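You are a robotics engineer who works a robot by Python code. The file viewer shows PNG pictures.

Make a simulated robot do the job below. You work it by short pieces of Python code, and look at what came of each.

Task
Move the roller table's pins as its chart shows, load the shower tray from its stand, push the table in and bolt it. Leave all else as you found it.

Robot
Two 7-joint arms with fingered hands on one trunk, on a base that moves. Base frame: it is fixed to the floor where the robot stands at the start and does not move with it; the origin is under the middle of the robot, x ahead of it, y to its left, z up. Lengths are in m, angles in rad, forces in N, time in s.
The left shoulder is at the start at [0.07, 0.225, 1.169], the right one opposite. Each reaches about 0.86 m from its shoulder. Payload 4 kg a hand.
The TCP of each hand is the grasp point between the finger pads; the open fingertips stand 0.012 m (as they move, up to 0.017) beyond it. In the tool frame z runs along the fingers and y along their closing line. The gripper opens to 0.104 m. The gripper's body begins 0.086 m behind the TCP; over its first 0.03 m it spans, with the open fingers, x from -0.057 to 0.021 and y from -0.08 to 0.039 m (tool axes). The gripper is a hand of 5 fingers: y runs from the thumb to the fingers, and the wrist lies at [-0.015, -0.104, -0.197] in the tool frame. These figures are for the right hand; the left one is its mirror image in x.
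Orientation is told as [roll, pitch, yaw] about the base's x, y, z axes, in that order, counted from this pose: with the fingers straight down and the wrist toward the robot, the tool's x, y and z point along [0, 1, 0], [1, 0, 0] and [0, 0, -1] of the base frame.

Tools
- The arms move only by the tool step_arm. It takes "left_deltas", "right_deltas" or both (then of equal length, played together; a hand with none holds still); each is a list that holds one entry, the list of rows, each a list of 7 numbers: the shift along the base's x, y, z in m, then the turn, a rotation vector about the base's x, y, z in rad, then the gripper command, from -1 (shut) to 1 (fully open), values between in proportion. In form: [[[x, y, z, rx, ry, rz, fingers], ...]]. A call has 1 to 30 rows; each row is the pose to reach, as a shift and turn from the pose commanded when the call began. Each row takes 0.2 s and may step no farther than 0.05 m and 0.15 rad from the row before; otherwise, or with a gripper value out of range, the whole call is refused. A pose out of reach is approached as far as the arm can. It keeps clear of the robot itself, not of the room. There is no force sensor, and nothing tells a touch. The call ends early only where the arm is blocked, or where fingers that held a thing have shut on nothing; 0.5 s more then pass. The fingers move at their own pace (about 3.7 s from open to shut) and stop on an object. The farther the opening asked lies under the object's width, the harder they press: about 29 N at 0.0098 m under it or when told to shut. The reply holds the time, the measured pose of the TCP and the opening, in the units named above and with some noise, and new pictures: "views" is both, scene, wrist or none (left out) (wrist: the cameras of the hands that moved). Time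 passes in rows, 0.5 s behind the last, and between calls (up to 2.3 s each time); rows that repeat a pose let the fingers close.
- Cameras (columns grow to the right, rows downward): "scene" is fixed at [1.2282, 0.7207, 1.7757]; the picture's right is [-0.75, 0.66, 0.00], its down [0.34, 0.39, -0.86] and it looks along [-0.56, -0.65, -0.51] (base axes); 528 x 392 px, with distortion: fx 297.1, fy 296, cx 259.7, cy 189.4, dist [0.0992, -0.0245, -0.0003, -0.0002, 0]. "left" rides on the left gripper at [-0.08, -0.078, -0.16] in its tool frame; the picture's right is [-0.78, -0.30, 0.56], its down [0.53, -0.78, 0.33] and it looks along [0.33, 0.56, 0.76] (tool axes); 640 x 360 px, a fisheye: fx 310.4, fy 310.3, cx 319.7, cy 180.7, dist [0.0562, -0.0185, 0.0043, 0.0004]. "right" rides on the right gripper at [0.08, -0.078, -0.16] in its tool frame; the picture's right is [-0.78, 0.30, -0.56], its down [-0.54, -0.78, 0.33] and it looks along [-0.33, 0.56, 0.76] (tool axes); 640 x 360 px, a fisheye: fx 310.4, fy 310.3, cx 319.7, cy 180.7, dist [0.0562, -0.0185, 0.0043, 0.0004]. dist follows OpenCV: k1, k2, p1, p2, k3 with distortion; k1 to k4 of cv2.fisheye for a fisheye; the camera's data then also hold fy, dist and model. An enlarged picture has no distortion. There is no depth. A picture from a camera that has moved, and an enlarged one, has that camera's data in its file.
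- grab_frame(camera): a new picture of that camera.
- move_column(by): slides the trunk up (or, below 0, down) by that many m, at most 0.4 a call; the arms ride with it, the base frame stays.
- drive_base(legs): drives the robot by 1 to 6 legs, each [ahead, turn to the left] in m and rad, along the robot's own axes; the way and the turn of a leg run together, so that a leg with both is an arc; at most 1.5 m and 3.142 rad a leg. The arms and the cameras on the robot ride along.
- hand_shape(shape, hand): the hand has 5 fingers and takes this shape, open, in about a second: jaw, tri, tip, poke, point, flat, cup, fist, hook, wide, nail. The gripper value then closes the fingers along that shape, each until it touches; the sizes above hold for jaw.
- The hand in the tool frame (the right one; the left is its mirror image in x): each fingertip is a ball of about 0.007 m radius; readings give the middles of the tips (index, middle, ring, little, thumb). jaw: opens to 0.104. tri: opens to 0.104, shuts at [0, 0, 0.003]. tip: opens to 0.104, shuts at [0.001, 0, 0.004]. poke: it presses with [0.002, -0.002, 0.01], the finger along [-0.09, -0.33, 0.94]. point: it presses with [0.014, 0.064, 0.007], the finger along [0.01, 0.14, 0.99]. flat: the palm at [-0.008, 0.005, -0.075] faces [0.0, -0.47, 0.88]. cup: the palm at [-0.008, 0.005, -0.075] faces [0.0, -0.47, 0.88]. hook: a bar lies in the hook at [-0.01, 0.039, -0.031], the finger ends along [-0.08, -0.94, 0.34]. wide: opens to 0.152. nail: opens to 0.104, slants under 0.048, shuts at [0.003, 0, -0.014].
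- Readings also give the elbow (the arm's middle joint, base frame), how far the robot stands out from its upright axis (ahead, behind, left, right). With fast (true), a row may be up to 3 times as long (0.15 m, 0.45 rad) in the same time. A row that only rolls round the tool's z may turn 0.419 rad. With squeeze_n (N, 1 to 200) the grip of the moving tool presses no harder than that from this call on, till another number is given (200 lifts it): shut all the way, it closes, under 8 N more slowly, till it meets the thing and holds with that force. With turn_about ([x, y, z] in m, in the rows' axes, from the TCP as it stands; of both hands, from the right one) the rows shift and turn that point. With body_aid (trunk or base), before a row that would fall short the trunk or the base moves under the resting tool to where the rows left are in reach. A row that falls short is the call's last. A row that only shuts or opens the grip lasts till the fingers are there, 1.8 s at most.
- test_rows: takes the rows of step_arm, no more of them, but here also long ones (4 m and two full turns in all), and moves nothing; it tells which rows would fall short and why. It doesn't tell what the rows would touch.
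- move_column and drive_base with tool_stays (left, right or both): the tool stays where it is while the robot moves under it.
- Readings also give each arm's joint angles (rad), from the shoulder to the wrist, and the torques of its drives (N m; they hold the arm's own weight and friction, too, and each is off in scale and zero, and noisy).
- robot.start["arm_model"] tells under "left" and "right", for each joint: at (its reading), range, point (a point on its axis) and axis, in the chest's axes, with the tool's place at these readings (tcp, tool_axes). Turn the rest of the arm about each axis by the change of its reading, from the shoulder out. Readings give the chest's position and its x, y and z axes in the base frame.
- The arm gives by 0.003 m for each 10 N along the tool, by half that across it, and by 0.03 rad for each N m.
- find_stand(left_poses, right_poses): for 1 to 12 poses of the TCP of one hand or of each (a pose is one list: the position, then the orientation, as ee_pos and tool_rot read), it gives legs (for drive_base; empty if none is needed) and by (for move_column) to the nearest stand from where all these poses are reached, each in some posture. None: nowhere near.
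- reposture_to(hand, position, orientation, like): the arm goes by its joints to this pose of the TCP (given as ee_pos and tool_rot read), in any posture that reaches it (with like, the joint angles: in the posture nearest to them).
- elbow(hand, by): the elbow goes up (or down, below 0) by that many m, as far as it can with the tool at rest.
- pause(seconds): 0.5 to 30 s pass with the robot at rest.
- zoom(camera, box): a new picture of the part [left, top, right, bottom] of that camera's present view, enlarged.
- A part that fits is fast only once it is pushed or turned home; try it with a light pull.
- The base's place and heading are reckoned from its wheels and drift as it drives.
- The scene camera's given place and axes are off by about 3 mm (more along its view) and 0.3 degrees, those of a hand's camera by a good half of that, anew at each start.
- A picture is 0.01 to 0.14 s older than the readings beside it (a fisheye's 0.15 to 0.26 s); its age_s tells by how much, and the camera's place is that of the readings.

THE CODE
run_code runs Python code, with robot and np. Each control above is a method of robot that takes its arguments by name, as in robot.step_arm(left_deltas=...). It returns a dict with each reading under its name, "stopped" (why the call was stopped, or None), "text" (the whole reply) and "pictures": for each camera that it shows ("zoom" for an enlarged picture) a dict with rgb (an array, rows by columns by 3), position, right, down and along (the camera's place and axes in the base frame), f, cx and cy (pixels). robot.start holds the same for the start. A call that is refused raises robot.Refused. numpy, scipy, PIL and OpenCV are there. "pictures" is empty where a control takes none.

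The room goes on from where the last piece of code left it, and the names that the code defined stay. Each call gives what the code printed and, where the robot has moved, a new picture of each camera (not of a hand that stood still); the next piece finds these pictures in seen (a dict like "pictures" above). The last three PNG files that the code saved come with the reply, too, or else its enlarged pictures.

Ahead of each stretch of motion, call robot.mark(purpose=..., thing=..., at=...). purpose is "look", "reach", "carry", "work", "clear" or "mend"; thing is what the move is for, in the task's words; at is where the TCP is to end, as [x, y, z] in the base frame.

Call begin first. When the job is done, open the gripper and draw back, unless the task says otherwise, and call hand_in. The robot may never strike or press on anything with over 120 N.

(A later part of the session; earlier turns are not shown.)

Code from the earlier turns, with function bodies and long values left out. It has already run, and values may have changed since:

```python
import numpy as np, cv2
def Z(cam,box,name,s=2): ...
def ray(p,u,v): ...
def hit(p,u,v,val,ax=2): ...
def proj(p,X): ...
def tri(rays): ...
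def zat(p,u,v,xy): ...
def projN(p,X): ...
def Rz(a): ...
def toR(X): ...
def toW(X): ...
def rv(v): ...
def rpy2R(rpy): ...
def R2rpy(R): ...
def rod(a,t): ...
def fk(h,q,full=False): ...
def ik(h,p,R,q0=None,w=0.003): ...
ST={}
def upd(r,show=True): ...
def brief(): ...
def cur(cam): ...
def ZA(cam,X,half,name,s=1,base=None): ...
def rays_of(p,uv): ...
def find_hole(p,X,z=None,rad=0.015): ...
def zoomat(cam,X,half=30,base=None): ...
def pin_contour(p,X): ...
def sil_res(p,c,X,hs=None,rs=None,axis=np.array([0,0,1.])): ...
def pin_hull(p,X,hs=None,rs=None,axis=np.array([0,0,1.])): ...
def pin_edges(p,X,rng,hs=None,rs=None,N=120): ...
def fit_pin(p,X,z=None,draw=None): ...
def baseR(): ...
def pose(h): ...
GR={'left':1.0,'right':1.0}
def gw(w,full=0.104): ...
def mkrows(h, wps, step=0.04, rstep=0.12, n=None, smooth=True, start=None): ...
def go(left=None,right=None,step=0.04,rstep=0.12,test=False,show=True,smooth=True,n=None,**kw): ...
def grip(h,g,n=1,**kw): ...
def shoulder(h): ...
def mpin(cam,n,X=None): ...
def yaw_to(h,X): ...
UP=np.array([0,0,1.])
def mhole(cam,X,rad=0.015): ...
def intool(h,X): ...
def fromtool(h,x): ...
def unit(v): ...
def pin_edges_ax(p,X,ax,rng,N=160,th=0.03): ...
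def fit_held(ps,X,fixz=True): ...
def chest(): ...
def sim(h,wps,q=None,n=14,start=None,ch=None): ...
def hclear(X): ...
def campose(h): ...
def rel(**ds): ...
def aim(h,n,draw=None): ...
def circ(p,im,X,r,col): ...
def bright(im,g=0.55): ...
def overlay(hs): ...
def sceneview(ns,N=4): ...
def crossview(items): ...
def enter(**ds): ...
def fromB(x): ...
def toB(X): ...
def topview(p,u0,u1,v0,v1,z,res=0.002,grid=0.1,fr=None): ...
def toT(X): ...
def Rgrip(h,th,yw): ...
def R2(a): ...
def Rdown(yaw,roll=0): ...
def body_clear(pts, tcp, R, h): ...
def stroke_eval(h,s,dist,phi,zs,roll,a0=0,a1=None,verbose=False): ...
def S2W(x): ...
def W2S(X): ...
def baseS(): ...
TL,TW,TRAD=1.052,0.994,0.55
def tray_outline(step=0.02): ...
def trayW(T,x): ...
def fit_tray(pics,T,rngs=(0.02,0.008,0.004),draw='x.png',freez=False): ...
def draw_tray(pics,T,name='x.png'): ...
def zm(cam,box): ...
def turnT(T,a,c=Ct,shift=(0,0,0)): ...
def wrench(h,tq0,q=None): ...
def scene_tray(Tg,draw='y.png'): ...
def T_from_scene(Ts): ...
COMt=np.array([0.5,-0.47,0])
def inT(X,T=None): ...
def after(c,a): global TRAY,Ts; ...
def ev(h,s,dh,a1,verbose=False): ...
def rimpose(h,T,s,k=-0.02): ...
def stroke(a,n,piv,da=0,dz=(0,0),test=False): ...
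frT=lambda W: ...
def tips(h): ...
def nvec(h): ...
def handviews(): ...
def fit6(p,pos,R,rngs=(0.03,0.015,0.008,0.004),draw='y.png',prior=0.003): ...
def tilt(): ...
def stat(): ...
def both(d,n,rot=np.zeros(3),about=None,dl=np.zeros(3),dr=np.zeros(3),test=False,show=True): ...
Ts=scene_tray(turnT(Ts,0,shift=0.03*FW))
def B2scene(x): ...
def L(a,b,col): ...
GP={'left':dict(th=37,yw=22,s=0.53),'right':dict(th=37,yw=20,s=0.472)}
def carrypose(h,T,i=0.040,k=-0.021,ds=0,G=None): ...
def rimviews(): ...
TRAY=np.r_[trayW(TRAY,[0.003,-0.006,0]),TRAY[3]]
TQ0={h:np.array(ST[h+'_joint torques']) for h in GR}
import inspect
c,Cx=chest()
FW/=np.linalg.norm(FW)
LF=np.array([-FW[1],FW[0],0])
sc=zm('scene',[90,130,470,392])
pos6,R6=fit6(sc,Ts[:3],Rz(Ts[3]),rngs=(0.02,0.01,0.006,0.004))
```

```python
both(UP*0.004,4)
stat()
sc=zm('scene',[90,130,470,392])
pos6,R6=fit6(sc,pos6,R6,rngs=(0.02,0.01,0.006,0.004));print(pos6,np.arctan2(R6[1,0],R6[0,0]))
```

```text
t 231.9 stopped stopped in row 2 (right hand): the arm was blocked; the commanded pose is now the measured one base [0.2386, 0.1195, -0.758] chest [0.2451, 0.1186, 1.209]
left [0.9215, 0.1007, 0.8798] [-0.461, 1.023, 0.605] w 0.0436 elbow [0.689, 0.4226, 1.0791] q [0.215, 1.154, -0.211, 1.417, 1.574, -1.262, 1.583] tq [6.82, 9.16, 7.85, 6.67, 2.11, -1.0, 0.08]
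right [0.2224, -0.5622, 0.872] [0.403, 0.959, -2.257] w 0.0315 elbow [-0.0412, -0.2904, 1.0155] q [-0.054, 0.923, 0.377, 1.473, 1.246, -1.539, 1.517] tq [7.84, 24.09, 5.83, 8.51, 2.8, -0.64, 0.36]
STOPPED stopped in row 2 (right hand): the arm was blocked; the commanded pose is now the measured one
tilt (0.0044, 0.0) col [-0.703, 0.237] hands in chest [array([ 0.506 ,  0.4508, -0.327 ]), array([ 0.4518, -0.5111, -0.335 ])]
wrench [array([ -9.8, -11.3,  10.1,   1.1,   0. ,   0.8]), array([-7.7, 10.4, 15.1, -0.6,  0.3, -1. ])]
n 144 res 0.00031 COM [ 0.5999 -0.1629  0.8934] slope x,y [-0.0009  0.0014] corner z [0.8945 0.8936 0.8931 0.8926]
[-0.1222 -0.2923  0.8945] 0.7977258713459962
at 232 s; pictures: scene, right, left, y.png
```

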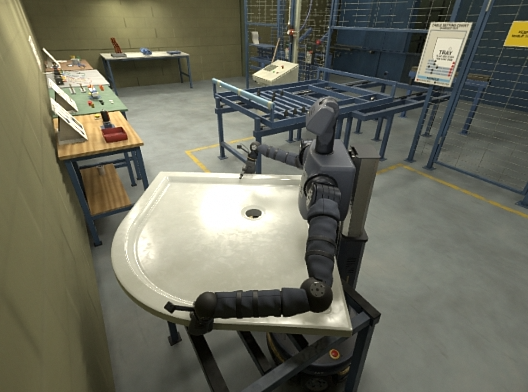

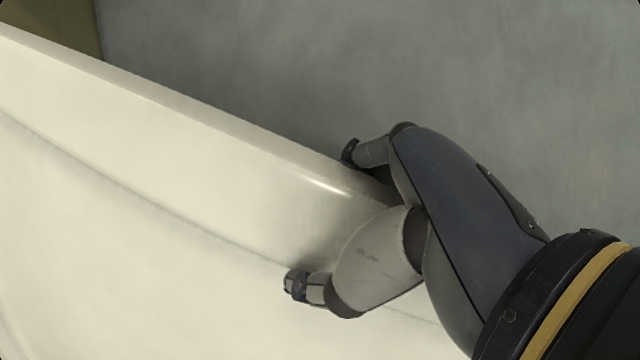

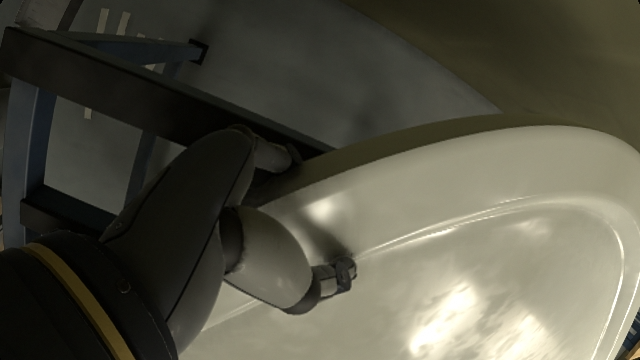

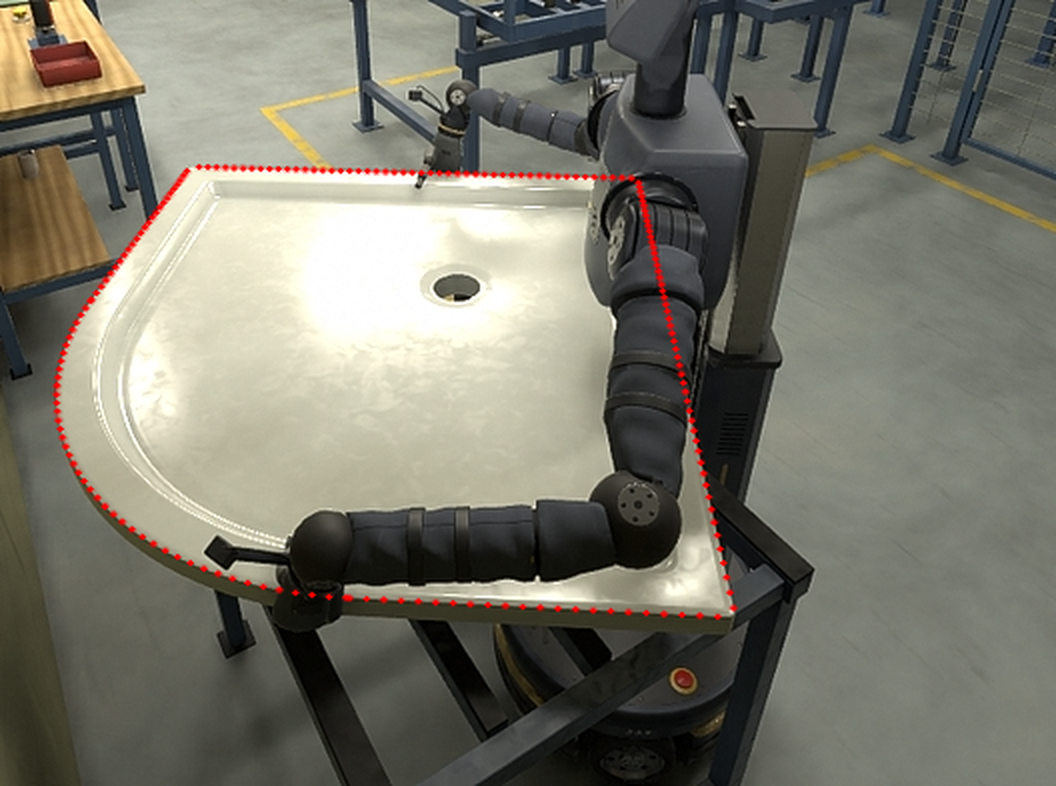

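```python
print(ST['text'])
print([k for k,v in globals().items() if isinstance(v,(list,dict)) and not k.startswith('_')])
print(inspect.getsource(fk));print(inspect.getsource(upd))
L={'left':[([0.9202,0.0978,0.8728],[-0.391,0.925,0.69],[0.253,1.155,-0.271,1.471,1.449,-1.257,1.696],[6.03,8.02,7.42,1.97,0.77,0.53,0.18]),
([0.9207,0.0958,0.8769],[-0.395,0.956,0.686],[0.237,1.166,-0.248,1.47,1.492,-1.264,1.679],[12.85,9.24,15.78,10.44,4.24,2.23,0.15]),
([0.9218,0.0963,0.8815],[-0.395,0.982,0.673],[0.223,1.176,-0.227,1.466,1.531,-1.271,1.656],[19.05,12.8,24.47,16.15,7.39,2.91,0.19]),
([0.9215,0.1007,0.8798],[-0.461,1.023,0.605],[0.215,1.154,-0.211,1.417,1.574,-1.262,1.583],[6.82,9.16,7.85,6.67,2.11,-1.0,0.08])],
'right':[([0.2196,-0.5678,0.8692],[0.386,0.889,-2.31],[-0.052,0.935,0.346,1.51,1.18,-1.511,1.587],[6.27,17.93,3.3,5.82,2.14,0.28,0.4]),
([0.2225,-0.5668,0.8715],[0.383,0.918,-2.305],[-0.059,0.934,0.368,1.511,1.206,-1.531,1.576],[16.03,25.38,8.64,16.01,7.22,1.43,0.55]),
([0.225,-0.5659,0.8733],[0.375,0.936,-2.31],[-0.066,0.93,0.387,1.515,1.223,-1.55,1.574],[24.95,36.22,15.1,22.36,9.88,2.85,0.68]),
([0.2224,-0.5622,0.872],[0.403,0.959,-2.257],[-0.054,0.923,0.377,1.473,1.246,-1.539,1.517],[7.84,24.09,5.83,8.51,2.8,-0.64,0.36])]}
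CH=[([0.2403,0.1214,1.2074],0,0.001),([0.2433,0.1184,1.2073],0.0046,0.0017),([0.2477,0.113,1.2079],0.01,0.0013),([0.2451,0.1186,1.209],0.0044,0)]
for h in L:
    print(h,'TQ0',TQ0[h])
    for (p,r,q,t),(c,a,b) in zip(L[h],CH):
        Cx=Rz(-0.7563)@rv(np.array([b,a,0]));pf,Rf,pts,axs=fk(h,np.array(q),True)
        print('tcp-fk',(Cx.T@(np.array(p)-c)-pf)*1000)
    q=np.array(L[h][2][2]);pf,Rf,pts,axs=fk(h,q,True);J=np.c_[np.cross(axs,pf-pts),axs];print(J.round(3));dt=np.array(L[h][2][3])-L[h][0][3];print(dt)
    w=np.linalg.lstsq(J[:,:3],dt,rcond=None)[0];print(w,dt-J[:,:3]@w)
```

```text
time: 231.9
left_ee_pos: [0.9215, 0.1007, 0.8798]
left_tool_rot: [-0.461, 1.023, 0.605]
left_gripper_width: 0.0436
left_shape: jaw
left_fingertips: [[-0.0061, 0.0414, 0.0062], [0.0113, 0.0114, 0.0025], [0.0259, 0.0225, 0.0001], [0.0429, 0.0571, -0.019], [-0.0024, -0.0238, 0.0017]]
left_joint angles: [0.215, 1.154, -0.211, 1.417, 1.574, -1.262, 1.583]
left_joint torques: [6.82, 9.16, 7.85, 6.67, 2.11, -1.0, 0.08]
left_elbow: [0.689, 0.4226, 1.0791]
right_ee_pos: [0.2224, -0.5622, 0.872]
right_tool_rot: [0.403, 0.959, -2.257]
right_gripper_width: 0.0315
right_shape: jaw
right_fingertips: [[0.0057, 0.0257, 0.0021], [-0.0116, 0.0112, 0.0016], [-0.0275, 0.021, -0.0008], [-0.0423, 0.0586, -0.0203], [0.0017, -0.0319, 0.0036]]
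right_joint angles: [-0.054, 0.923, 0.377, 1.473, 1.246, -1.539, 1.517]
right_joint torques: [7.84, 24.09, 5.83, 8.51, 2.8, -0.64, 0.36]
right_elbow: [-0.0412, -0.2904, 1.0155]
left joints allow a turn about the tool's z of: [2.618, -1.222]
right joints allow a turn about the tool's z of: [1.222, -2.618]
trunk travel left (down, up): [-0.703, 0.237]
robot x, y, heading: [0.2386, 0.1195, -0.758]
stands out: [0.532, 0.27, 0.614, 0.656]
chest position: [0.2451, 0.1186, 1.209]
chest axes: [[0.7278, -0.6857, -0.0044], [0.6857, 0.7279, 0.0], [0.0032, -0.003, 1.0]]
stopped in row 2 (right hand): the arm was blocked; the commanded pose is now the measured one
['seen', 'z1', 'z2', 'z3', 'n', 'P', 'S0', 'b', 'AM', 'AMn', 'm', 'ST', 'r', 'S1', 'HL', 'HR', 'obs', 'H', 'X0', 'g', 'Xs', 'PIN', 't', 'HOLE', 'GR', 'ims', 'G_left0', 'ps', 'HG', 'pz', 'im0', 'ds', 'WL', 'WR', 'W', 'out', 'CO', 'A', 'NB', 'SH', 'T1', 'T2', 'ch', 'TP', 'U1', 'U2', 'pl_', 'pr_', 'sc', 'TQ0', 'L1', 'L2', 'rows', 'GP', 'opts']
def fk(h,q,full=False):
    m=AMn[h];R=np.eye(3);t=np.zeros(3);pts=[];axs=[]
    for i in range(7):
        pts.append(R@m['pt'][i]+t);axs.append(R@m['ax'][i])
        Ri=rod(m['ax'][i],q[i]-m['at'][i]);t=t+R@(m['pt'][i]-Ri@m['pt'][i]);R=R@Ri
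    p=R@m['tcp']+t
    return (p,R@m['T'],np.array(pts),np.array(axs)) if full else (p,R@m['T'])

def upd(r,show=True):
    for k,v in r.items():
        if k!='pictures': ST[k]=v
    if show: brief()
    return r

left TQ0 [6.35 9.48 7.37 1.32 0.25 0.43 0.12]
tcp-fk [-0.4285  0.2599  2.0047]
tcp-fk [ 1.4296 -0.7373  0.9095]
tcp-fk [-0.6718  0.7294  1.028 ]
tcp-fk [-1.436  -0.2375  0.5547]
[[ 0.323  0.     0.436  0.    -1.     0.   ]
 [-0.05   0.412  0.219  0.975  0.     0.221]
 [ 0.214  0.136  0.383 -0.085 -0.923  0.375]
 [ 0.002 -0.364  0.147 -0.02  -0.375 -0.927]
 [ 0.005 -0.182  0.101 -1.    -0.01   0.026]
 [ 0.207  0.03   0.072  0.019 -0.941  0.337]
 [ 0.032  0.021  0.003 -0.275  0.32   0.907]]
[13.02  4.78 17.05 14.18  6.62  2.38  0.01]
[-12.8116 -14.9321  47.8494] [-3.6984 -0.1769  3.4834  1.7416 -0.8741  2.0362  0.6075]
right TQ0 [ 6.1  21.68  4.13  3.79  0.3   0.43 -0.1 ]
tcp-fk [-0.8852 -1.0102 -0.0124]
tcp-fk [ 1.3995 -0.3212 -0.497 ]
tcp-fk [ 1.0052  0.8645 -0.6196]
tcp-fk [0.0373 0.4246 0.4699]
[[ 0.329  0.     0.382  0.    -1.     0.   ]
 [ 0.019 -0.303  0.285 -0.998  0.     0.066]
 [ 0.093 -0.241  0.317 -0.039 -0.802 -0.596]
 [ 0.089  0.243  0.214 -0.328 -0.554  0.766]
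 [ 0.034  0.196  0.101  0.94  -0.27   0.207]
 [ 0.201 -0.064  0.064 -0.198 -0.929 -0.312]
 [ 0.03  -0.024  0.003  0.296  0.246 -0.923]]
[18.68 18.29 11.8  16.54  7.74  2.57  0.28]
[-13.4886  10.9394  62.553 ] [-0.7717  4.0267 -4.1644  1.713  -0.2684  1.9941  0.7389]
at 232 s; pictures: none, as the robot has not moved
```

```python
print(robot.start['arm_model']['right'])
Tn=np.r_[pos6[:2],0.892,np.arctan2(R6[1,0],R6[0,0])]
for nm,x in [('drain corner',[0,0,0]),('near left',[TL,0,0]),('far right',[0,-TW,0]),('arc',[0.89,-0.83,0]),('COM',COMt),('Lhand',[1.04,-0.52,0]),('Rhand',[0.01,-0.465,0])]:
    print(nm,toR(trayW(Tn,np.array(x,float))))
for k in ['T1','T2','U1','U2','L1','L2','opts','TP','ch']:
    print(k,str(globals()[k])[:400])
Z('scene',[290,130,400,270],'s1',2);Z('scene',[140,270,400,392],'s2',2)
import os,glob;print(sorted(glob.glob('*'))[:80])
```

```text
{'at': [0.73007, 0.67352, -0.70651, 2.11621, 0.55973, -1.68477, 0.86603], 'range': [[-1.15192, 2.96706], [-0.40143, 2.56563], [-2.56563, 2.56563], [0.03491, 2.51327], [-2.86234, 2.86234], [-2.00713, 2.00713], [-3.00197, 3.00197]], 'point': [[0.0698, -0.155, 0.0001], [0.0698, -0.225, 0.0001], [0.1214, -0.2867, -0.0576], [0.2586, -0.4207, -0.1879], [0.3203, -0.3509, -0.1484], [0.4141, -0.1913, -0.0476], [0.4472, -0.1913, -0.0915]], 'axis': [[0.0, -1.0, 0.0], [-0.745, 0.0, -0.6671], [0.5214, -0.6238, -0.5823], [0.1671, -0.5945, 0.7865], [0.4449, 0.7574, 0.4779], [0.6088, -0.6472, 0.4589], [0.602, 0.0001, -0.7985]], 'slides': [False, False, False, False, False, False, False], 'tcp': [0.5186, -0.1763, -0.2448], 'tool_axes': [[-0.0008, 1.0, -0.0005], [1.0, 0.0008, 0.0002], [0.0002, -0.0005, -1.0]]}
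drain corner [-0.0707 -0.3088  0.892 ]
near left [0.5251 0.5582 0.892 ]
far right [ 0.7486 -0.8717  0.892 ]
arc [ 1.1174 -0.0453  0.892 ]
COM [ 0.5999 -0.1629  0.892 ]
Lhand [0.9469 0.2539 0.892 ]
Rhand [ 0.3182 -0.5639  0.892 ]
T1 {'position': array([-1.0426, -1.379 ,  1.1602]), 'right': array([-0.4344,  0.7078, -0.5571]), 'down': array([ 0.8978,  0.2909, -0.3306]), 'along': array([-0.072 , -0.6437, -0.7618]), 'f': 232.1, 'cx': 142.0, 'cy': 497.6, 'age_s': 0.194, 'rgb': array([[[147, 141, 113],
        [228, 222, 197],
        [188, 184, 161],
        ...,
        [ 55,  63,  71],
        [ 56,  64,  72],
        [ 57,  66,
T2 {'position': array([-1.3707, -1.3615,  1.161 ]), 'right': array([-0.7635, -0.3274,  0.5567]), 'down': array([-0.5698,  0.7472, -0.342 ]), 'along': array([-0.304 , -0.5783, -0.757 ]), 'f': 231.4, 'cx': 143.6, 'cy': 143.6, 'age_s': 0.223, 'rgb': array([[[153, 155, 143],
        [156, 157, 146],
        [156, 157, 146],
        ...,
        [ 73,  81,  79],
        [ 71,  79,  78],
        [ 72,  81,
U1 {'position': array([-0.272 ,  0.8211,  1.1604]), 'right': array([ 0.0647, -0.8274, -0.5579]), 'down': array([-0.9318,  0.15  , -0.3306]), 'along': array([ 0.3572,  0.5412, -0.7613]), 'f': 232.1, 'cx': 142.0, 'cy': 497.6, 'age_s': 0.184, 'rgb': array([[[ 56,  52,  46],
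        [ 54,  52,  45],
        [ 54,  53,  45],
        ...,
        [190, 188, 164],
        [191, 188, 164],
        [190, 185,
U2 {'position': array([0.0122, 0.656 , 1.1582]), 'right': array([ 0.8295, -0.0539,  0.5558]), 'down': array([ 0.1672, -0.9257, -0.3393]), 'along': array([ 0.5328,  0.3744, -0.7589]), 'f': 549.7, 'cx': 369.0, 'cy': 144.8, 'age_s': 0.247, 'rgb': array([[[ 99,  84,  58],
        [104,  89,  62],
        [104,  87,  61],
        ...,
        [ 65,  63,  42],
        [ 64,  62,  41],
        [ 65,  61,  4
L1 {'position': array([0.9818, 0.3085, 1.2501]), 'right': array([ 0.4587, -0.8755,  0.1518]), 'down': array([-0.8663, -0.4027,  0.2954]), 'along': array([-0.1975, -0.2671, -0.9432]), 'f': 871.3, 'cx': 454.2, 'cy': 522.2, 'age_s': 0.18, 'rgb': array([[[ 53,  54,  46],
        [ 51,  52,  44],
        [ 51,  51,  43],
        ...,
        [ 32,  32,  19],
        [ 32,  32,  19],
        [ 33,  33,  20
L2 {'position': array([0.9821, 0.3085, 1.1017]), 'right': array([ 0.4588, -0.8758,  0.1498]), 'down': array([-0.8661, -0.403 ,  0.2958]), 'along': array([-0.1987, -0.2654, -0.9435]), 'f': 804.3, 'cx': 581.2, 'cy': 584.5, 'age_s': 0.196, 'rgb': array([[[59, 58, 47],
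        [58, 57, 48],
        [59, 57, 49],
        ...,
        [30, 30, 18],
        [31, 30, 19],
        [30, 28, 17]],

       [[59,
opts [(37, 20, 0.5), (37, 20, 0.472), (42, 22, 0.5)]
TP {'R3c3': array([ 0.0023, -0.5762]), 'R4c2': array([-0.1069, -0.7291]), 'R5c2': array([-0.2219, -0.724 ]), 'R3c1': array([ 0.0031, -0.9265]), 'R2c2': array([ 0.1142, -0.7418]), 'R1c2': array([ 0.2259, -0.7431]), 'H4': array([-0.1096,  0.0134]), 'H5': array([-0.2205,  0.008 ]), 'H3': array([ 0.0025, -0.0001])}
ch {'position': array([1.2282, 0.7207, 1.7757]), 'right': array([-0.7547,  0.6561,  0.    ]), 'down': array([ 0.3362,  0.3867, -0.8587]), 'along': array([-0.5634, -0.6481, -0.5124]), 'f': 1915.1, 'cx': -890.5, 'cy': 1016.6, 'age_s': 0.056, 'rgb': array([[[45, 59, 66],
        [43, 57, 65],
        [45, 59, 67],
        ...,
        [40, 49, 52],
        [38, 46, 50],
        [39, 49, 51]],

       [[
['a1.png', 'a2.png', 'a3.png', 'b2.png', 'b3.png', 'c1.png', 'c2.png', 'c3.png', 'chart.png', 'l1.png', 'l2.png', 'now.json', 'pics', 'printed.txt', 'r1.png', 'r2.png', 's1.png', 's2.png', 't1.png', 't2.png', 'x.png', 'y.png', 'z.png']
at 232 s; pictures: s1.png, s2.png
```

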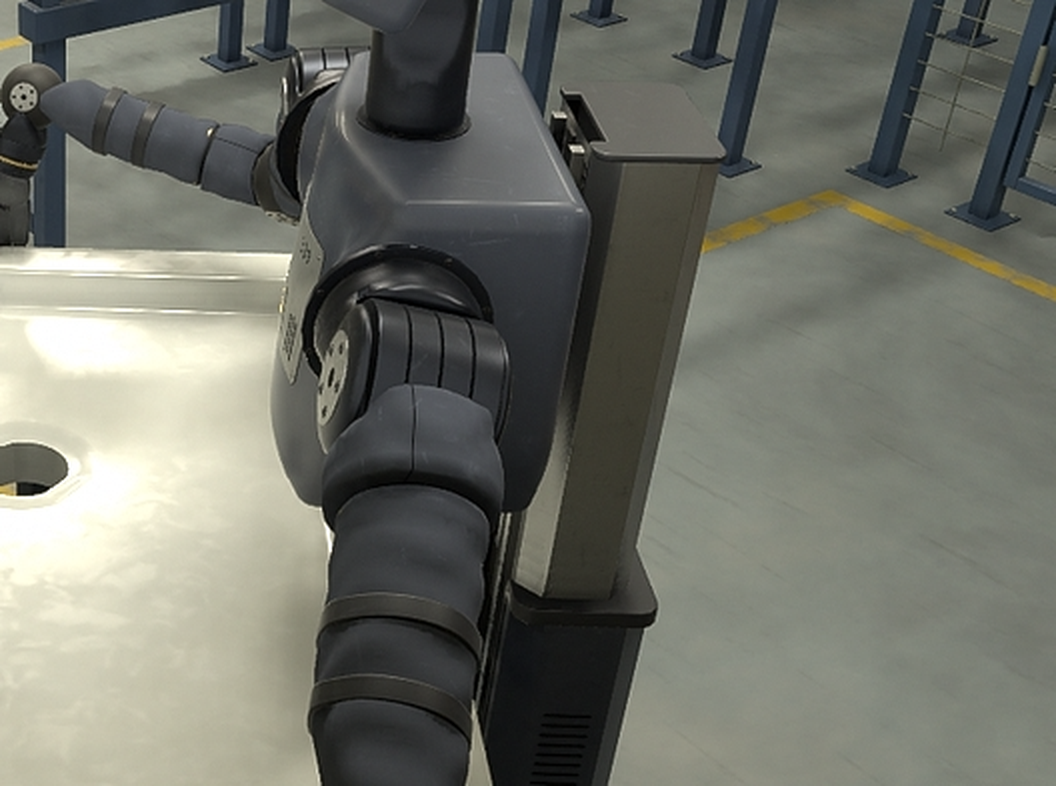

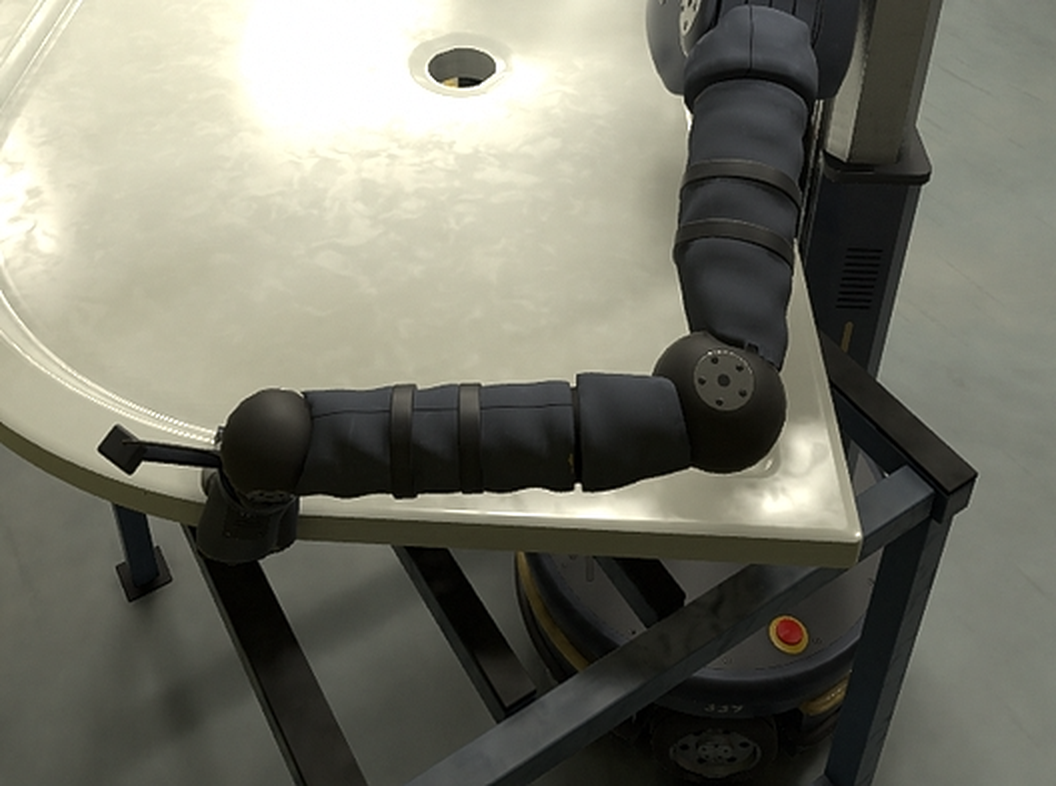

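```python
print(Ts)
for i in range(2): print(scene_tray(Ts,draw=None))
print(GP)
```

```text
[-0.1256 -0.298   0.892   0.8007]
scene: C [ 0.6058 -0.139   0.892 ] yaw 55.62511657371518 [104] 0.00014914534559764392
[-0.1238 -0.2961  0.892   0.7998]
scene: C [ 0.6059 -0.139   0.892 ] yaw 55.62623104831327 [104] 0.00014915554728411152
[-0.1238 -0.2961  0.892   0.7998]
{'left': {'th': 37, 'yw': 22, 's': 0.53}, 'right': {'th': 39, 'yw': 22, 's': 0.475}}
at 232 s; pictures: 533_zoom.png, 534_zoom.png
```

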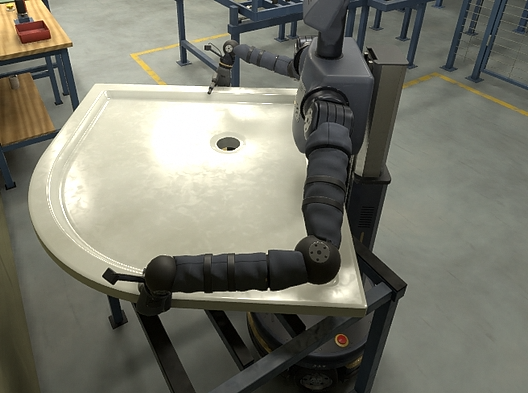

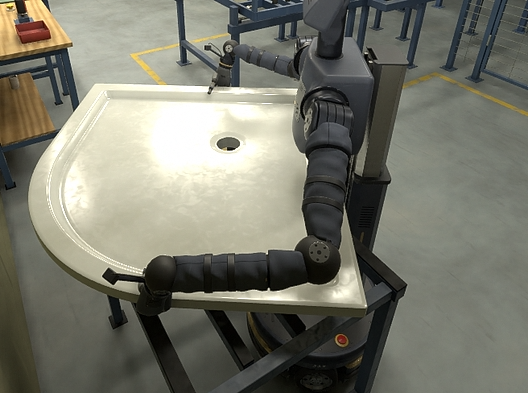

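```python
LOG=[]
def log():
    LOG.append({k:v for k,v in ST.items()})
def see6(box=[90,130,470,392],draw='y.png',rngs=(0.02,0.01,0.006,0.004)):
    global pos6,R6
    pos6,R6=fit6(zm('scene',box),pos6,R6,rngs=rngs,draw=draw);print(pos6,np.arctan2(R6[1,0],R6[0,0]))
def one(h,d,n,rot=np.zeros(3)):
    ts=(1-np.cos(np.pi*(np.arange(n)+1)/n))/2
    upd(robot.step_arm(**{h+'_deltas':[[[*map(float,np.array(d)*t),*map(float,np.array(rot)*t),GR[h]] for t in ts]]}))
    if ST['stopped']: print('STOPPED',ST['stopped'])
log()
robot.mark(purpose="carry",thing="shower tray",at=[float(x) for x in pose('left')[0]+UP*0.024])
one('left',UP*0.024+FW*0.003,8);log();stat();see6();handviews()
```

```text
t 234.0 stopped None base [0.2384, 0.1197, -0.758] chest [0.2476, 0.118, 1.2074]
left [0.9208, 0.1, 0.8896] [-0.419, 1.04, 0.643] w 0.0435 elbow [0.6874, 0.4249, 1.084] q [0.227, 1.173, -0.204, 1.435, 1.595, -1.304, 1.611] tq [18.34, 16.52, 25.02, 10.67, 4.84, 2.92, 0.06]
right [0.2216, -0.5626, 0.8706] [0.391, 0.959, -2.273] w 0.0315 elbow [-0.0381, -0.2894, 1.0151] q [-0.056, 0.927, 0.382, 1.471, 1.248, -1.545, 1.517] tq [10.87, 24.55, 6.56, 11.44, 4.75, -0.89, 0.3]
tilt (0.0078, -0.0018) col [-0.703, 0.237] hands in chest [array([ 0.5046,  0.4494, -0.3131]), array([ 0.4507, -0.5124, -0.3343])]
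wrench [array([-10.4,  -7.4,  42.3,   1.3,  -1.6,   1.5]), array([-7.6, 16.5, 23. , -0.6,  0.5, -1. ])]
n 145 res 0.00036 COM [ 0.5993 -0.163   0.8949] slope x,y [0.005  0.0052] corner z [0.8948 0.9001 0.8897 0.895 ]
[-0.1228 -0.2923  0.8948] 0.7977203429404207
at 234 s; pictures: scene, left, y.png, x.png
```

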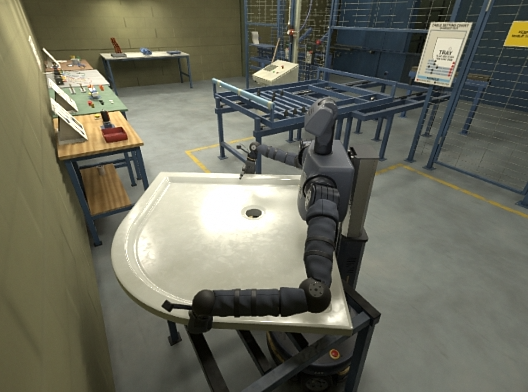

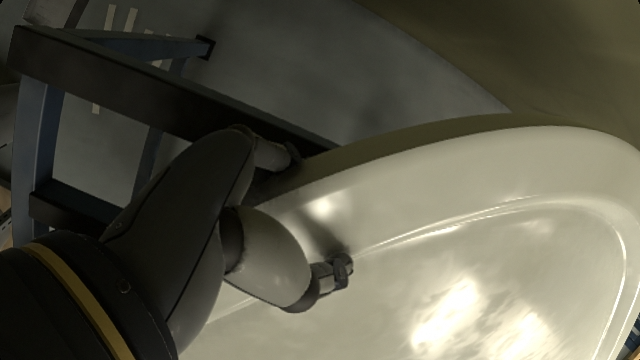

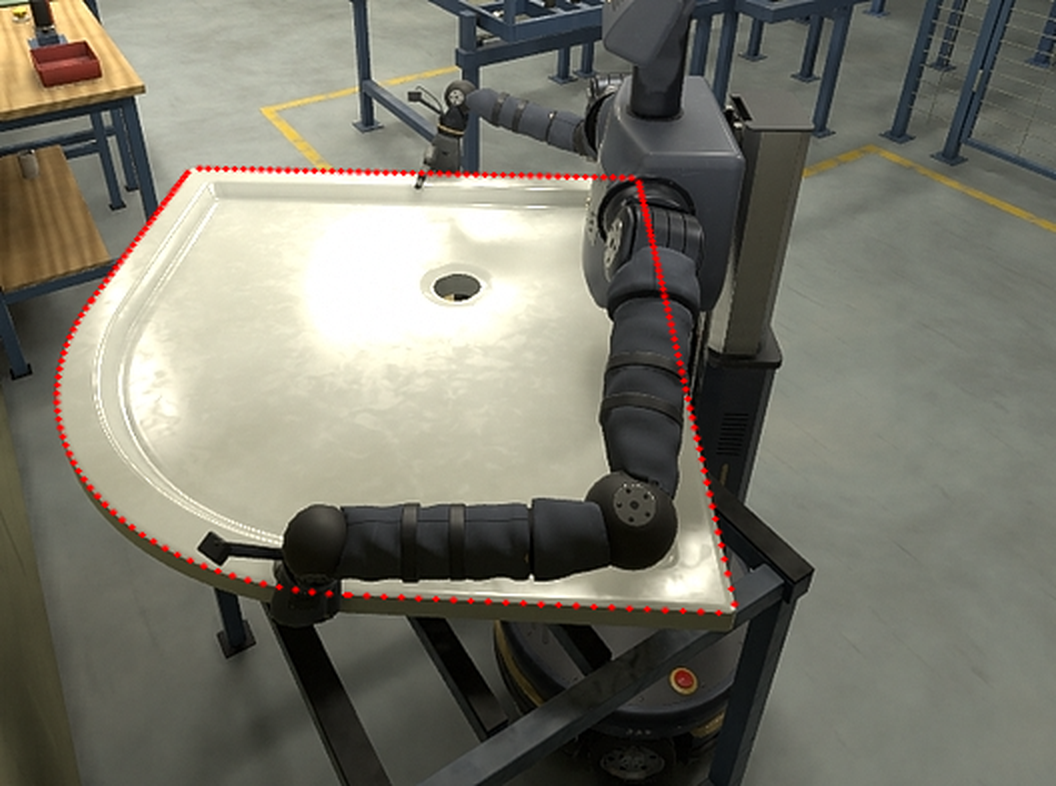

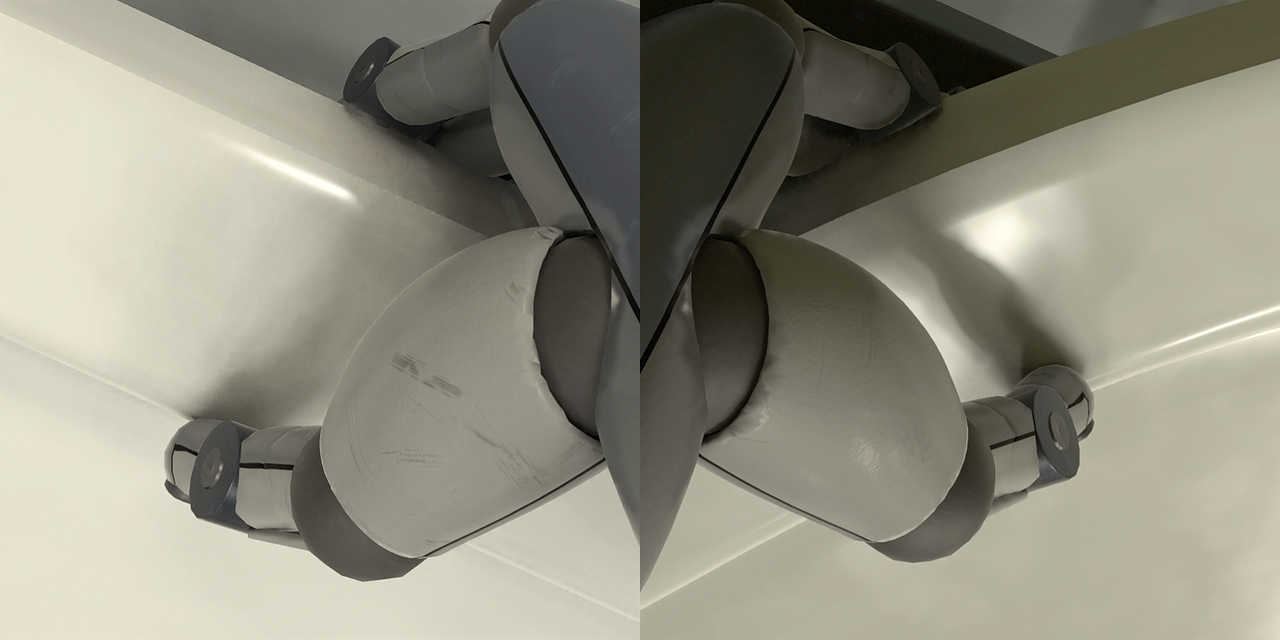

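```python
robot.mark(purpose="carry",thing="shower tray",at=[float(x) for x in pose('right')[0]+UP*0.022])
one('right',UP*0.022+FW*0.002,8);log();stat();see6();handviews()
```

```text
t 236.1 stopped None base [0.2383, 0.1197, -0.758] chest [0.2471, 0.1144, 1.2072]
left [0.9225, 0.1009, 0.8907] [-0.421, 1.041, 0.643] w 0.0442 elbow [0.6881, 0.4284, 1.0857] q [0.215, 1.178, -0.194, 1.428, 1.606, -1.3, 1.597] tq [19.88, 14.89, 26.29, 14.43, 7.42, 2.86, 0.09]
right [0.2219, -0.5611, 0.8764] [0.406, 1.016, -2.269] w 0.0329 elbow [-0.0421, -0.2895, 1.0115] q [-0.058, 0.916, 0.412, 1.464, 1.288, -1.571, 1.52] tq [23.75, 40.19, 14.96, 21.0, 7.92, 2.03, 0.01]
tilt (0.0099, 0.0011) col [-0.703, 0.237] hands in chest [array([ 0.5037,  0.4533, -0.312 ]), array([ 0.4485, -0.509 , -0.3258])]
wrench [array([-12.8, -16. ,  48.6,   1.1,  -1.9,   1.8]), array([ 1.4, 18.7, 58.2, -2.6,  1.8, -0.6])]
n 148 res 0.00038 COM [ 0.5997 -0.1607  0.8955] slope x,y [0.0079 0.0066] corner z [0.8947 0.9029 0.8881 0.8962]
[-0.122  -0.2901  0.8947] 0.7977276674406909
at 236 s; pictures: scene, right, y.png, x.png
```

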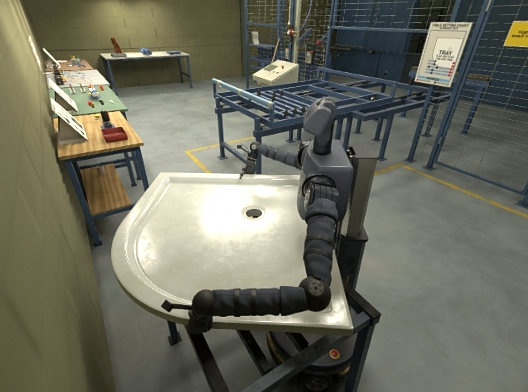

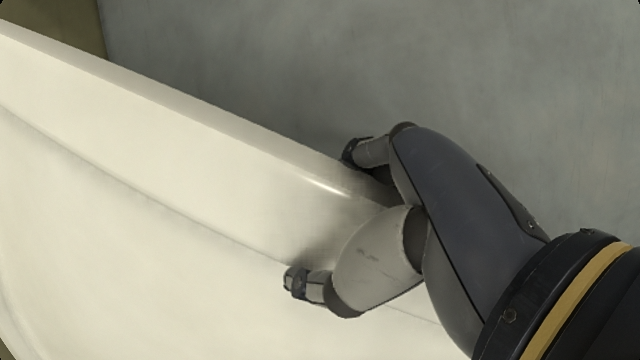

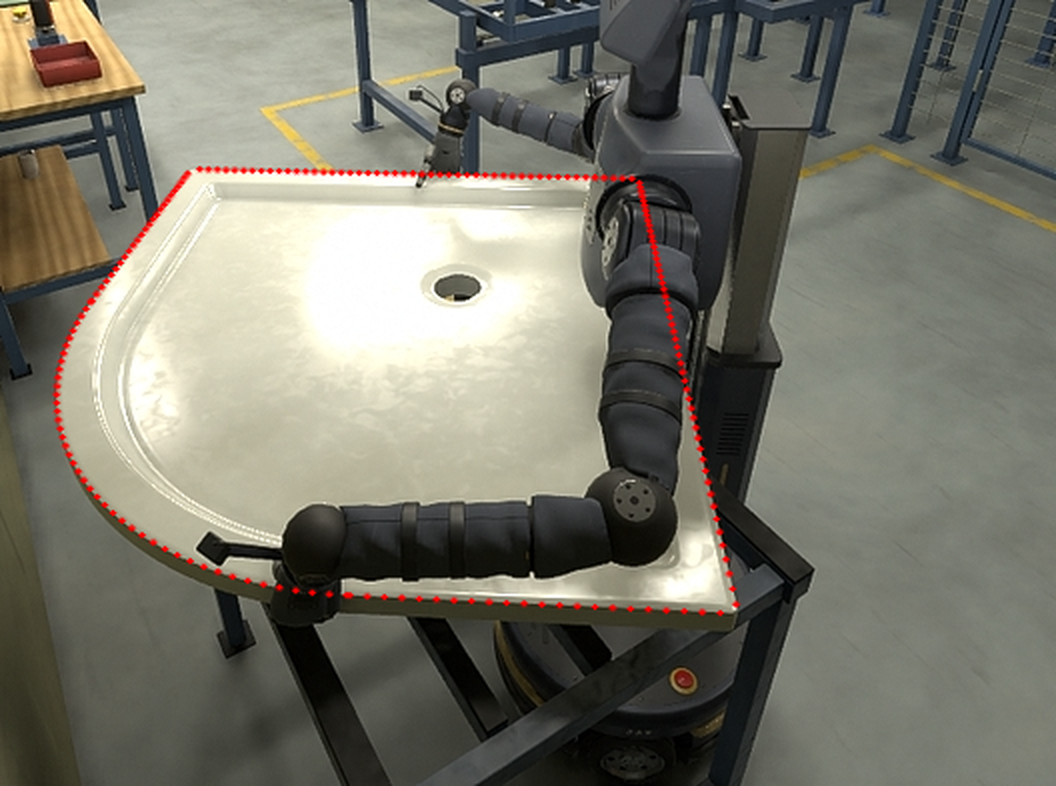

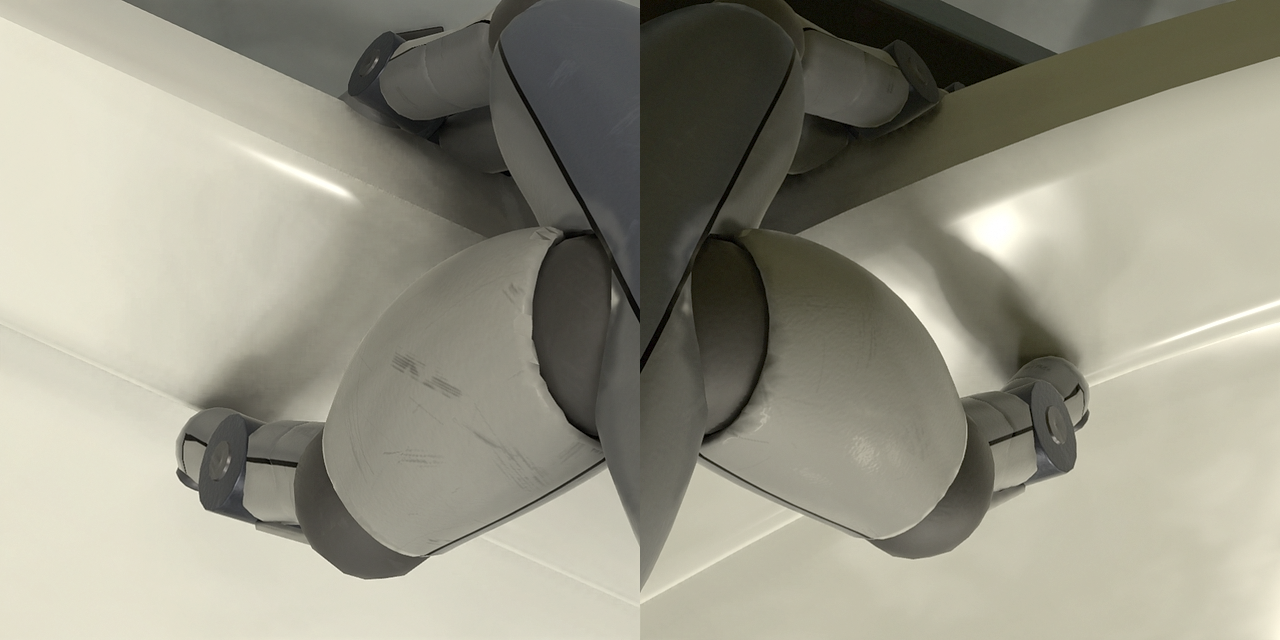

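```python
upd(robot.move_column(by=0.008));log();stat();see6();handviews()
```

```text
t 237.2 stopped the arm was blocked; the commanded pose is now the measured one base [0.2384, 0.1196, -0.758] chest [0.2467, 0.1199, 1.2103]
left [0.92, 0.1091, 0.8855] [-0.451, 1.091, 0.606] w 0.0431 elbow [0.6844, 0.4251, 1.0782] q [0.192, 1.148, -0.157, 1.381, 1.635, -1.321, 1.538] tq [15.72, 14.73, 19.74, 11.06, 5.41, 1.26, 0.04]
right [0.2205, -0.5574, 0.8776] [0.463, 1.069, -2.206] w 0.031 elbow [-0.0364, -0.2891, 1.0117] q [-0.044, 0.901, 0.421, 1.405, 1.333, -1.576, 1.461] tq [8.16, 25.7, 4.72, 9.53, 2.21, -1.35, -0.11]
tilt (0.0056, -0.0021) col [-0.705, 0.235] hands in chest [array([ 0.4993,  0.4546, -0.3211]), array([ 0.4473, -0.5102, -0.3313])]
wrench [array([-11.6, -11.8,  35.9,   1.2,  -1.1,   1.5]), array([-6.6, 11.6, 16.6, -1.6,  1.2, -0.5])]
n 146 res 0.00041 COM [ 0.5984 -0.1558  0.8932] slope x,y [-0.0008  0.0009] corner z [0.8941 0.8932 0.8932 0.8926]
[-0.1222 -0.289   0.8941] 0.8034862240806776
at 237 s; pictures: scene, right, left, y.png, x.png
```

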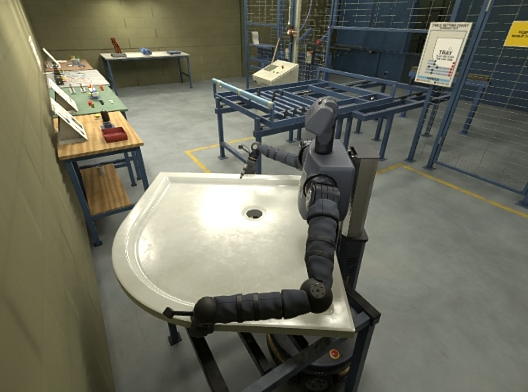

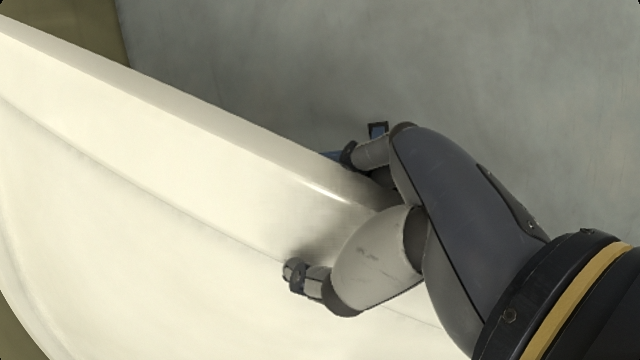

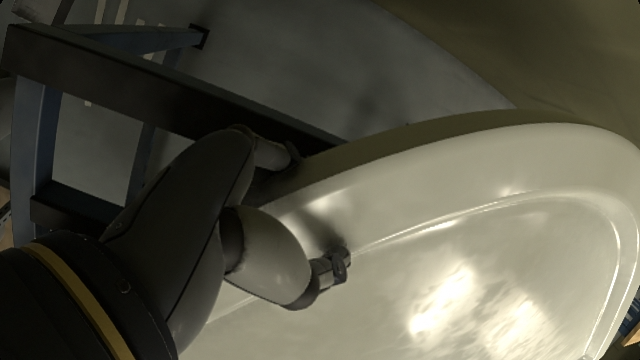

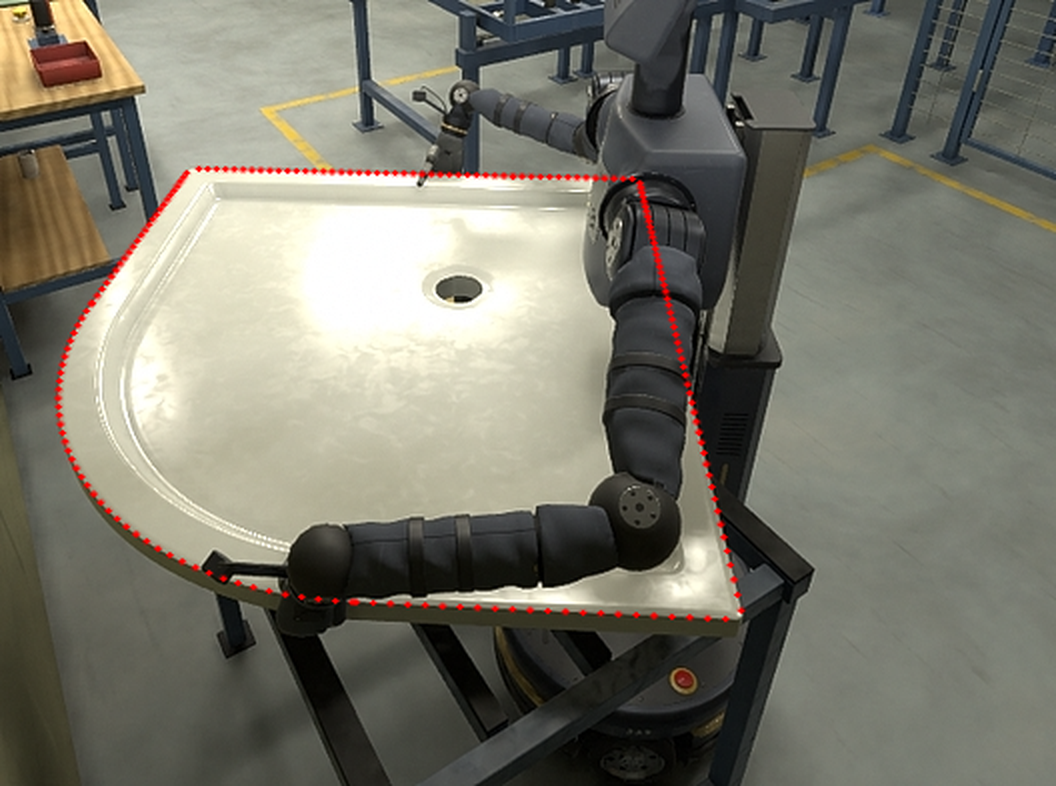

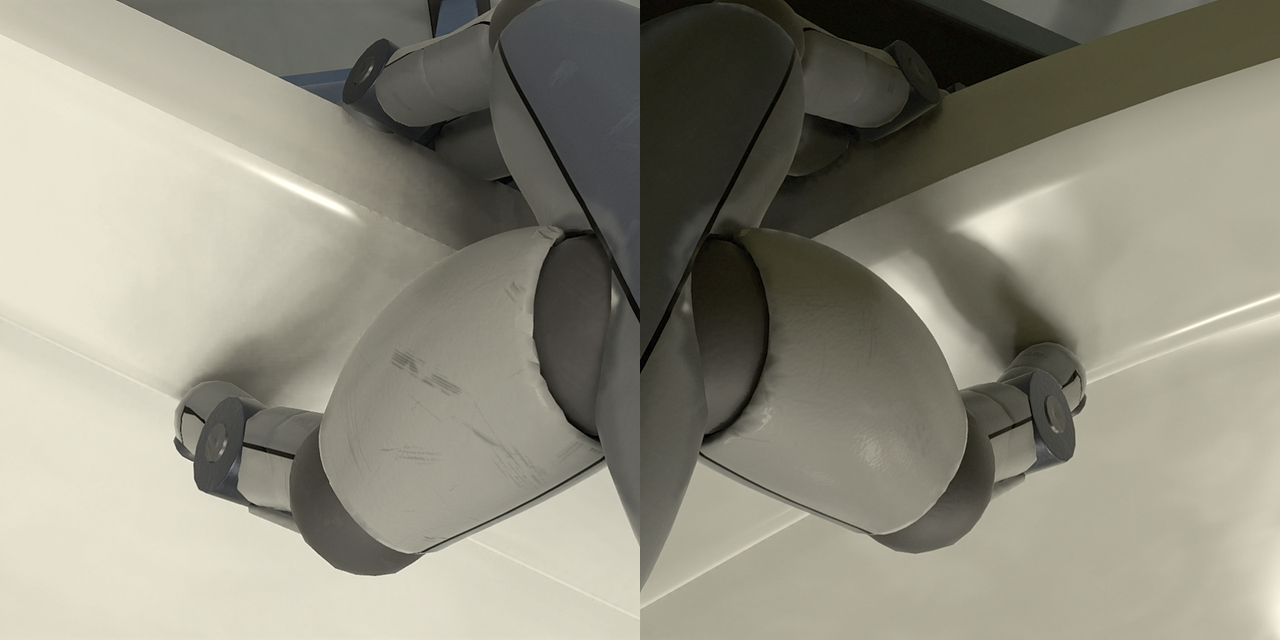

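```python
print(ST['text'].split('\n')[-2:])
upd(robot.pause(seconds=1.5));log();stat()
for h in GR:
    c,Cx=chest();print(h,(Cx.T@pose(h)[1]).round(3), ST[h+'_fingertips'])
print(robot.start['text'][:3000])
print([k for k in robot.start.keys()])
```

```text
['chest axes: [[0.7278, -0.6858, -0.0056], [0.6858, 0.7278, -0.0021], [0.0055, -0.0023, 1.0]]', 'stopped: the arm was blocked; the commanded pose is now the measured one']
t 238.7 stopped None base [0.2384, 0.1197, -0.758] chest [0.247, 0.1197, 1.2107]
left [0.9201, 0.109, 0.8855] [-0.448, 1.089, 0.608] w 0.0431 elbow [0.6856, 0.4289, 1.0792] q [0.194, 1.152, -0.162, 1.381, 1.639, -1.318, 1.538] tq [15.88, 14.6, 20.71, 11.31, 5.7, 1.55, 0.03]
right [0.2205, -0.5575, 0.8776] [0.463, 1.069, -2.207] w 0.031 elbow [-0.0364, -0.2891, 1.0117] q [-0.044, 0.901, 0.419, 1.405, 1.333, -1.576, 1.461] tq [8.33, 25.39, 5.19, 9.65, 2.42, -1.08, -0.18]
tilt (0.006, -0.0022) col [-0.705, 0.235] hands in chest [array([ 0.499 ,  0.4547, -0.3213]), array([ 0.4473, -0.5101, -0.3316])]
wrench [array([-11.7, -11.9,  36.9,   1.1,  -1.4,   1.6]), array([-6.8, 11.5, 16.7, -1.5,  0.8, -0.6])]
left [[-0.96   0.1    0.263]
 [-0.19   0.455 -0.87 ]
 [-0.207 -0.885 -0.418]] [[-0.0046, 0.0463, 0.0055], [0.0115, 0.0165, 0.0039], [0.0264, 0.0257, 0.0014], [0.0423, 0.0581, -0.0207], [-0.0027, -0.0163, -0.0003]]
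right [[ 0.934  0.063  0.352]
 [-0.282 -0.476  0.833]
 [ 0.22  -0.877 -0.426]] [[0.0057, 0.0254, 0.0018], [-0.0113, 0.0091, 0.0011], [-0.0272, 0.0172, -0.001], [-0.0424, 0.0585, -0.0195], [0.0042, -0.0251, 0.0027]]
time: 0.0
left_ee_pos: [0.6047, 0.1884, 0.9492]
left_tool_rot: [-0.001, 0.0, 0.0]
left_gripper_width: 0.1034
left_shape: jaw
left_fingertips: [[-0.0057, 0.0579, 0.0033], [0.0106, 0.0588, 0.0039], [0.028, 0.0599, -0.0009], [0.0426, 0.0573, -0.0188], [0.0002, -0.0589, 0.0025]]
left_joint angles: [0.707, 0.25, -0.293, 1.792, 0.262, -1.773, 0.34]
left_joint torques: [10.61, -0.08, 2.88, 4.07, -0.19, 1.12, 0.09]
left_elbow: [0.293, 0.2984, 0.9395]
right_ee_pos: [0.5186, -0.177, 0.9244]
right_tool_rot: [-0.001, -0.002, 0.0]
right_gripper_width: 0.1039
right_shape: jaw
right_fingertips: [[0.0062, 0.0576, 0.0025], [-0.0105, 0.0586, 0.0045], [-0.0276, 0.0591, -0.0004], [-0.0429, 0.0573, -0.0194], [-0.0001, -0.0589, 0.0023]]
right_joint angles: [0.73, 0.674, -0.707, 2.115, 0.56, -1.684, 0.866]
right_joint torques: [11.65, 5.96, 4.22, 3.34, -0.68, 0.69, -0.03]
right_elbow: [0.2588, -0.421, 0.9817]
trunk travel left (down, up): [-0.664, 0.276]
robot x, y, heading: [-0.0006, 0.0011, 0.003]
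stands out: [0.681, 0.27, 0.367, 0.499]
chest position: [0.0011, -0.0, 1.1693]
chest axes: [[1.0, 0.0, -0.0002], [0.0, 1.0, 0.0], [0.0002, 0.0, 1.0]]
['stopped', 'text', 'time', 'left_ee_pos', 'left_tool_rot', 'left_gripper_width', 'left_shape', 'left_fingertips', 'left_joint angles', 'left_joint torques', 'left_elbow', 'right_ee_pos', 'right_tool_rot', 'right_gripper_width', 'right_shape', 'right_fingertips', 'right_joint angles', 'right_joint torques', 'right_elbow', 'trunk travel left (down, up)', 'robot x, y, heading', 'stands out', 'chest position', 'chest axes', 'pictures', 'arm_model']
at 239 s; pictures: scene
```

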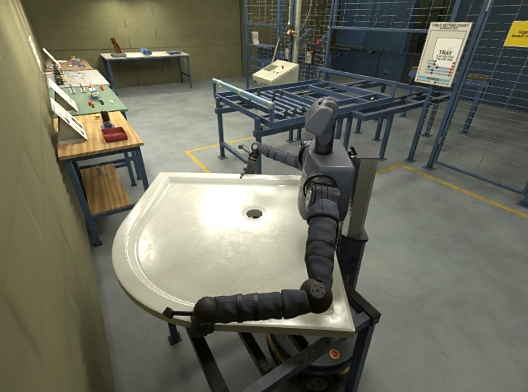

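```python
Ts1=scene_tray(Ts,draw=None);print(Ts1-Ts)
TRAY0=TRAY.copy();TRAY=TRAY0+(Ts1-Ts);Ts=Ts1
print(TRAY)
for h in GR: print(h,inT(TRAY,pose(h)[0]) if inT.__code__.co_argcount>1 else inT(pose(h)[0]),'\n',tips(h))
rimviews()
Z('scene',[160,280,240,340],'s1',2);Z('scene',[225,140,285,190],'s2',2)
```

```text
scene: C [ 0.6044 -0.1316  0.892 ] yaw 55.94146513692193 [106] 0.00015720084356187717
[0.0019 0.0057 0.     0.0046]
[-0.1496 -0.2657  0.892   0.8203]
Traceback (most recent call last):
  File "code113", line 4, in <module>
    for h in GR: print(h,inT(TRAY,pose(h)[0]) if inT.__code__.co_argcount>1 else inT(pose(h)[0]),'\n',tips(h))
                         ~~~^^^^^^^^^^^^^^^^^
  File "code69", line 3, in inT
    def inT(X,T=None): T=TRAY if T is None else T;return Rz(-T[3])@(np.array(X)-T[:3])
                                                             ~^^^
IndexError: index 3 is out of bounds for axis 0 with size 3
at 239 s; pictures: 552_zoom.png
```

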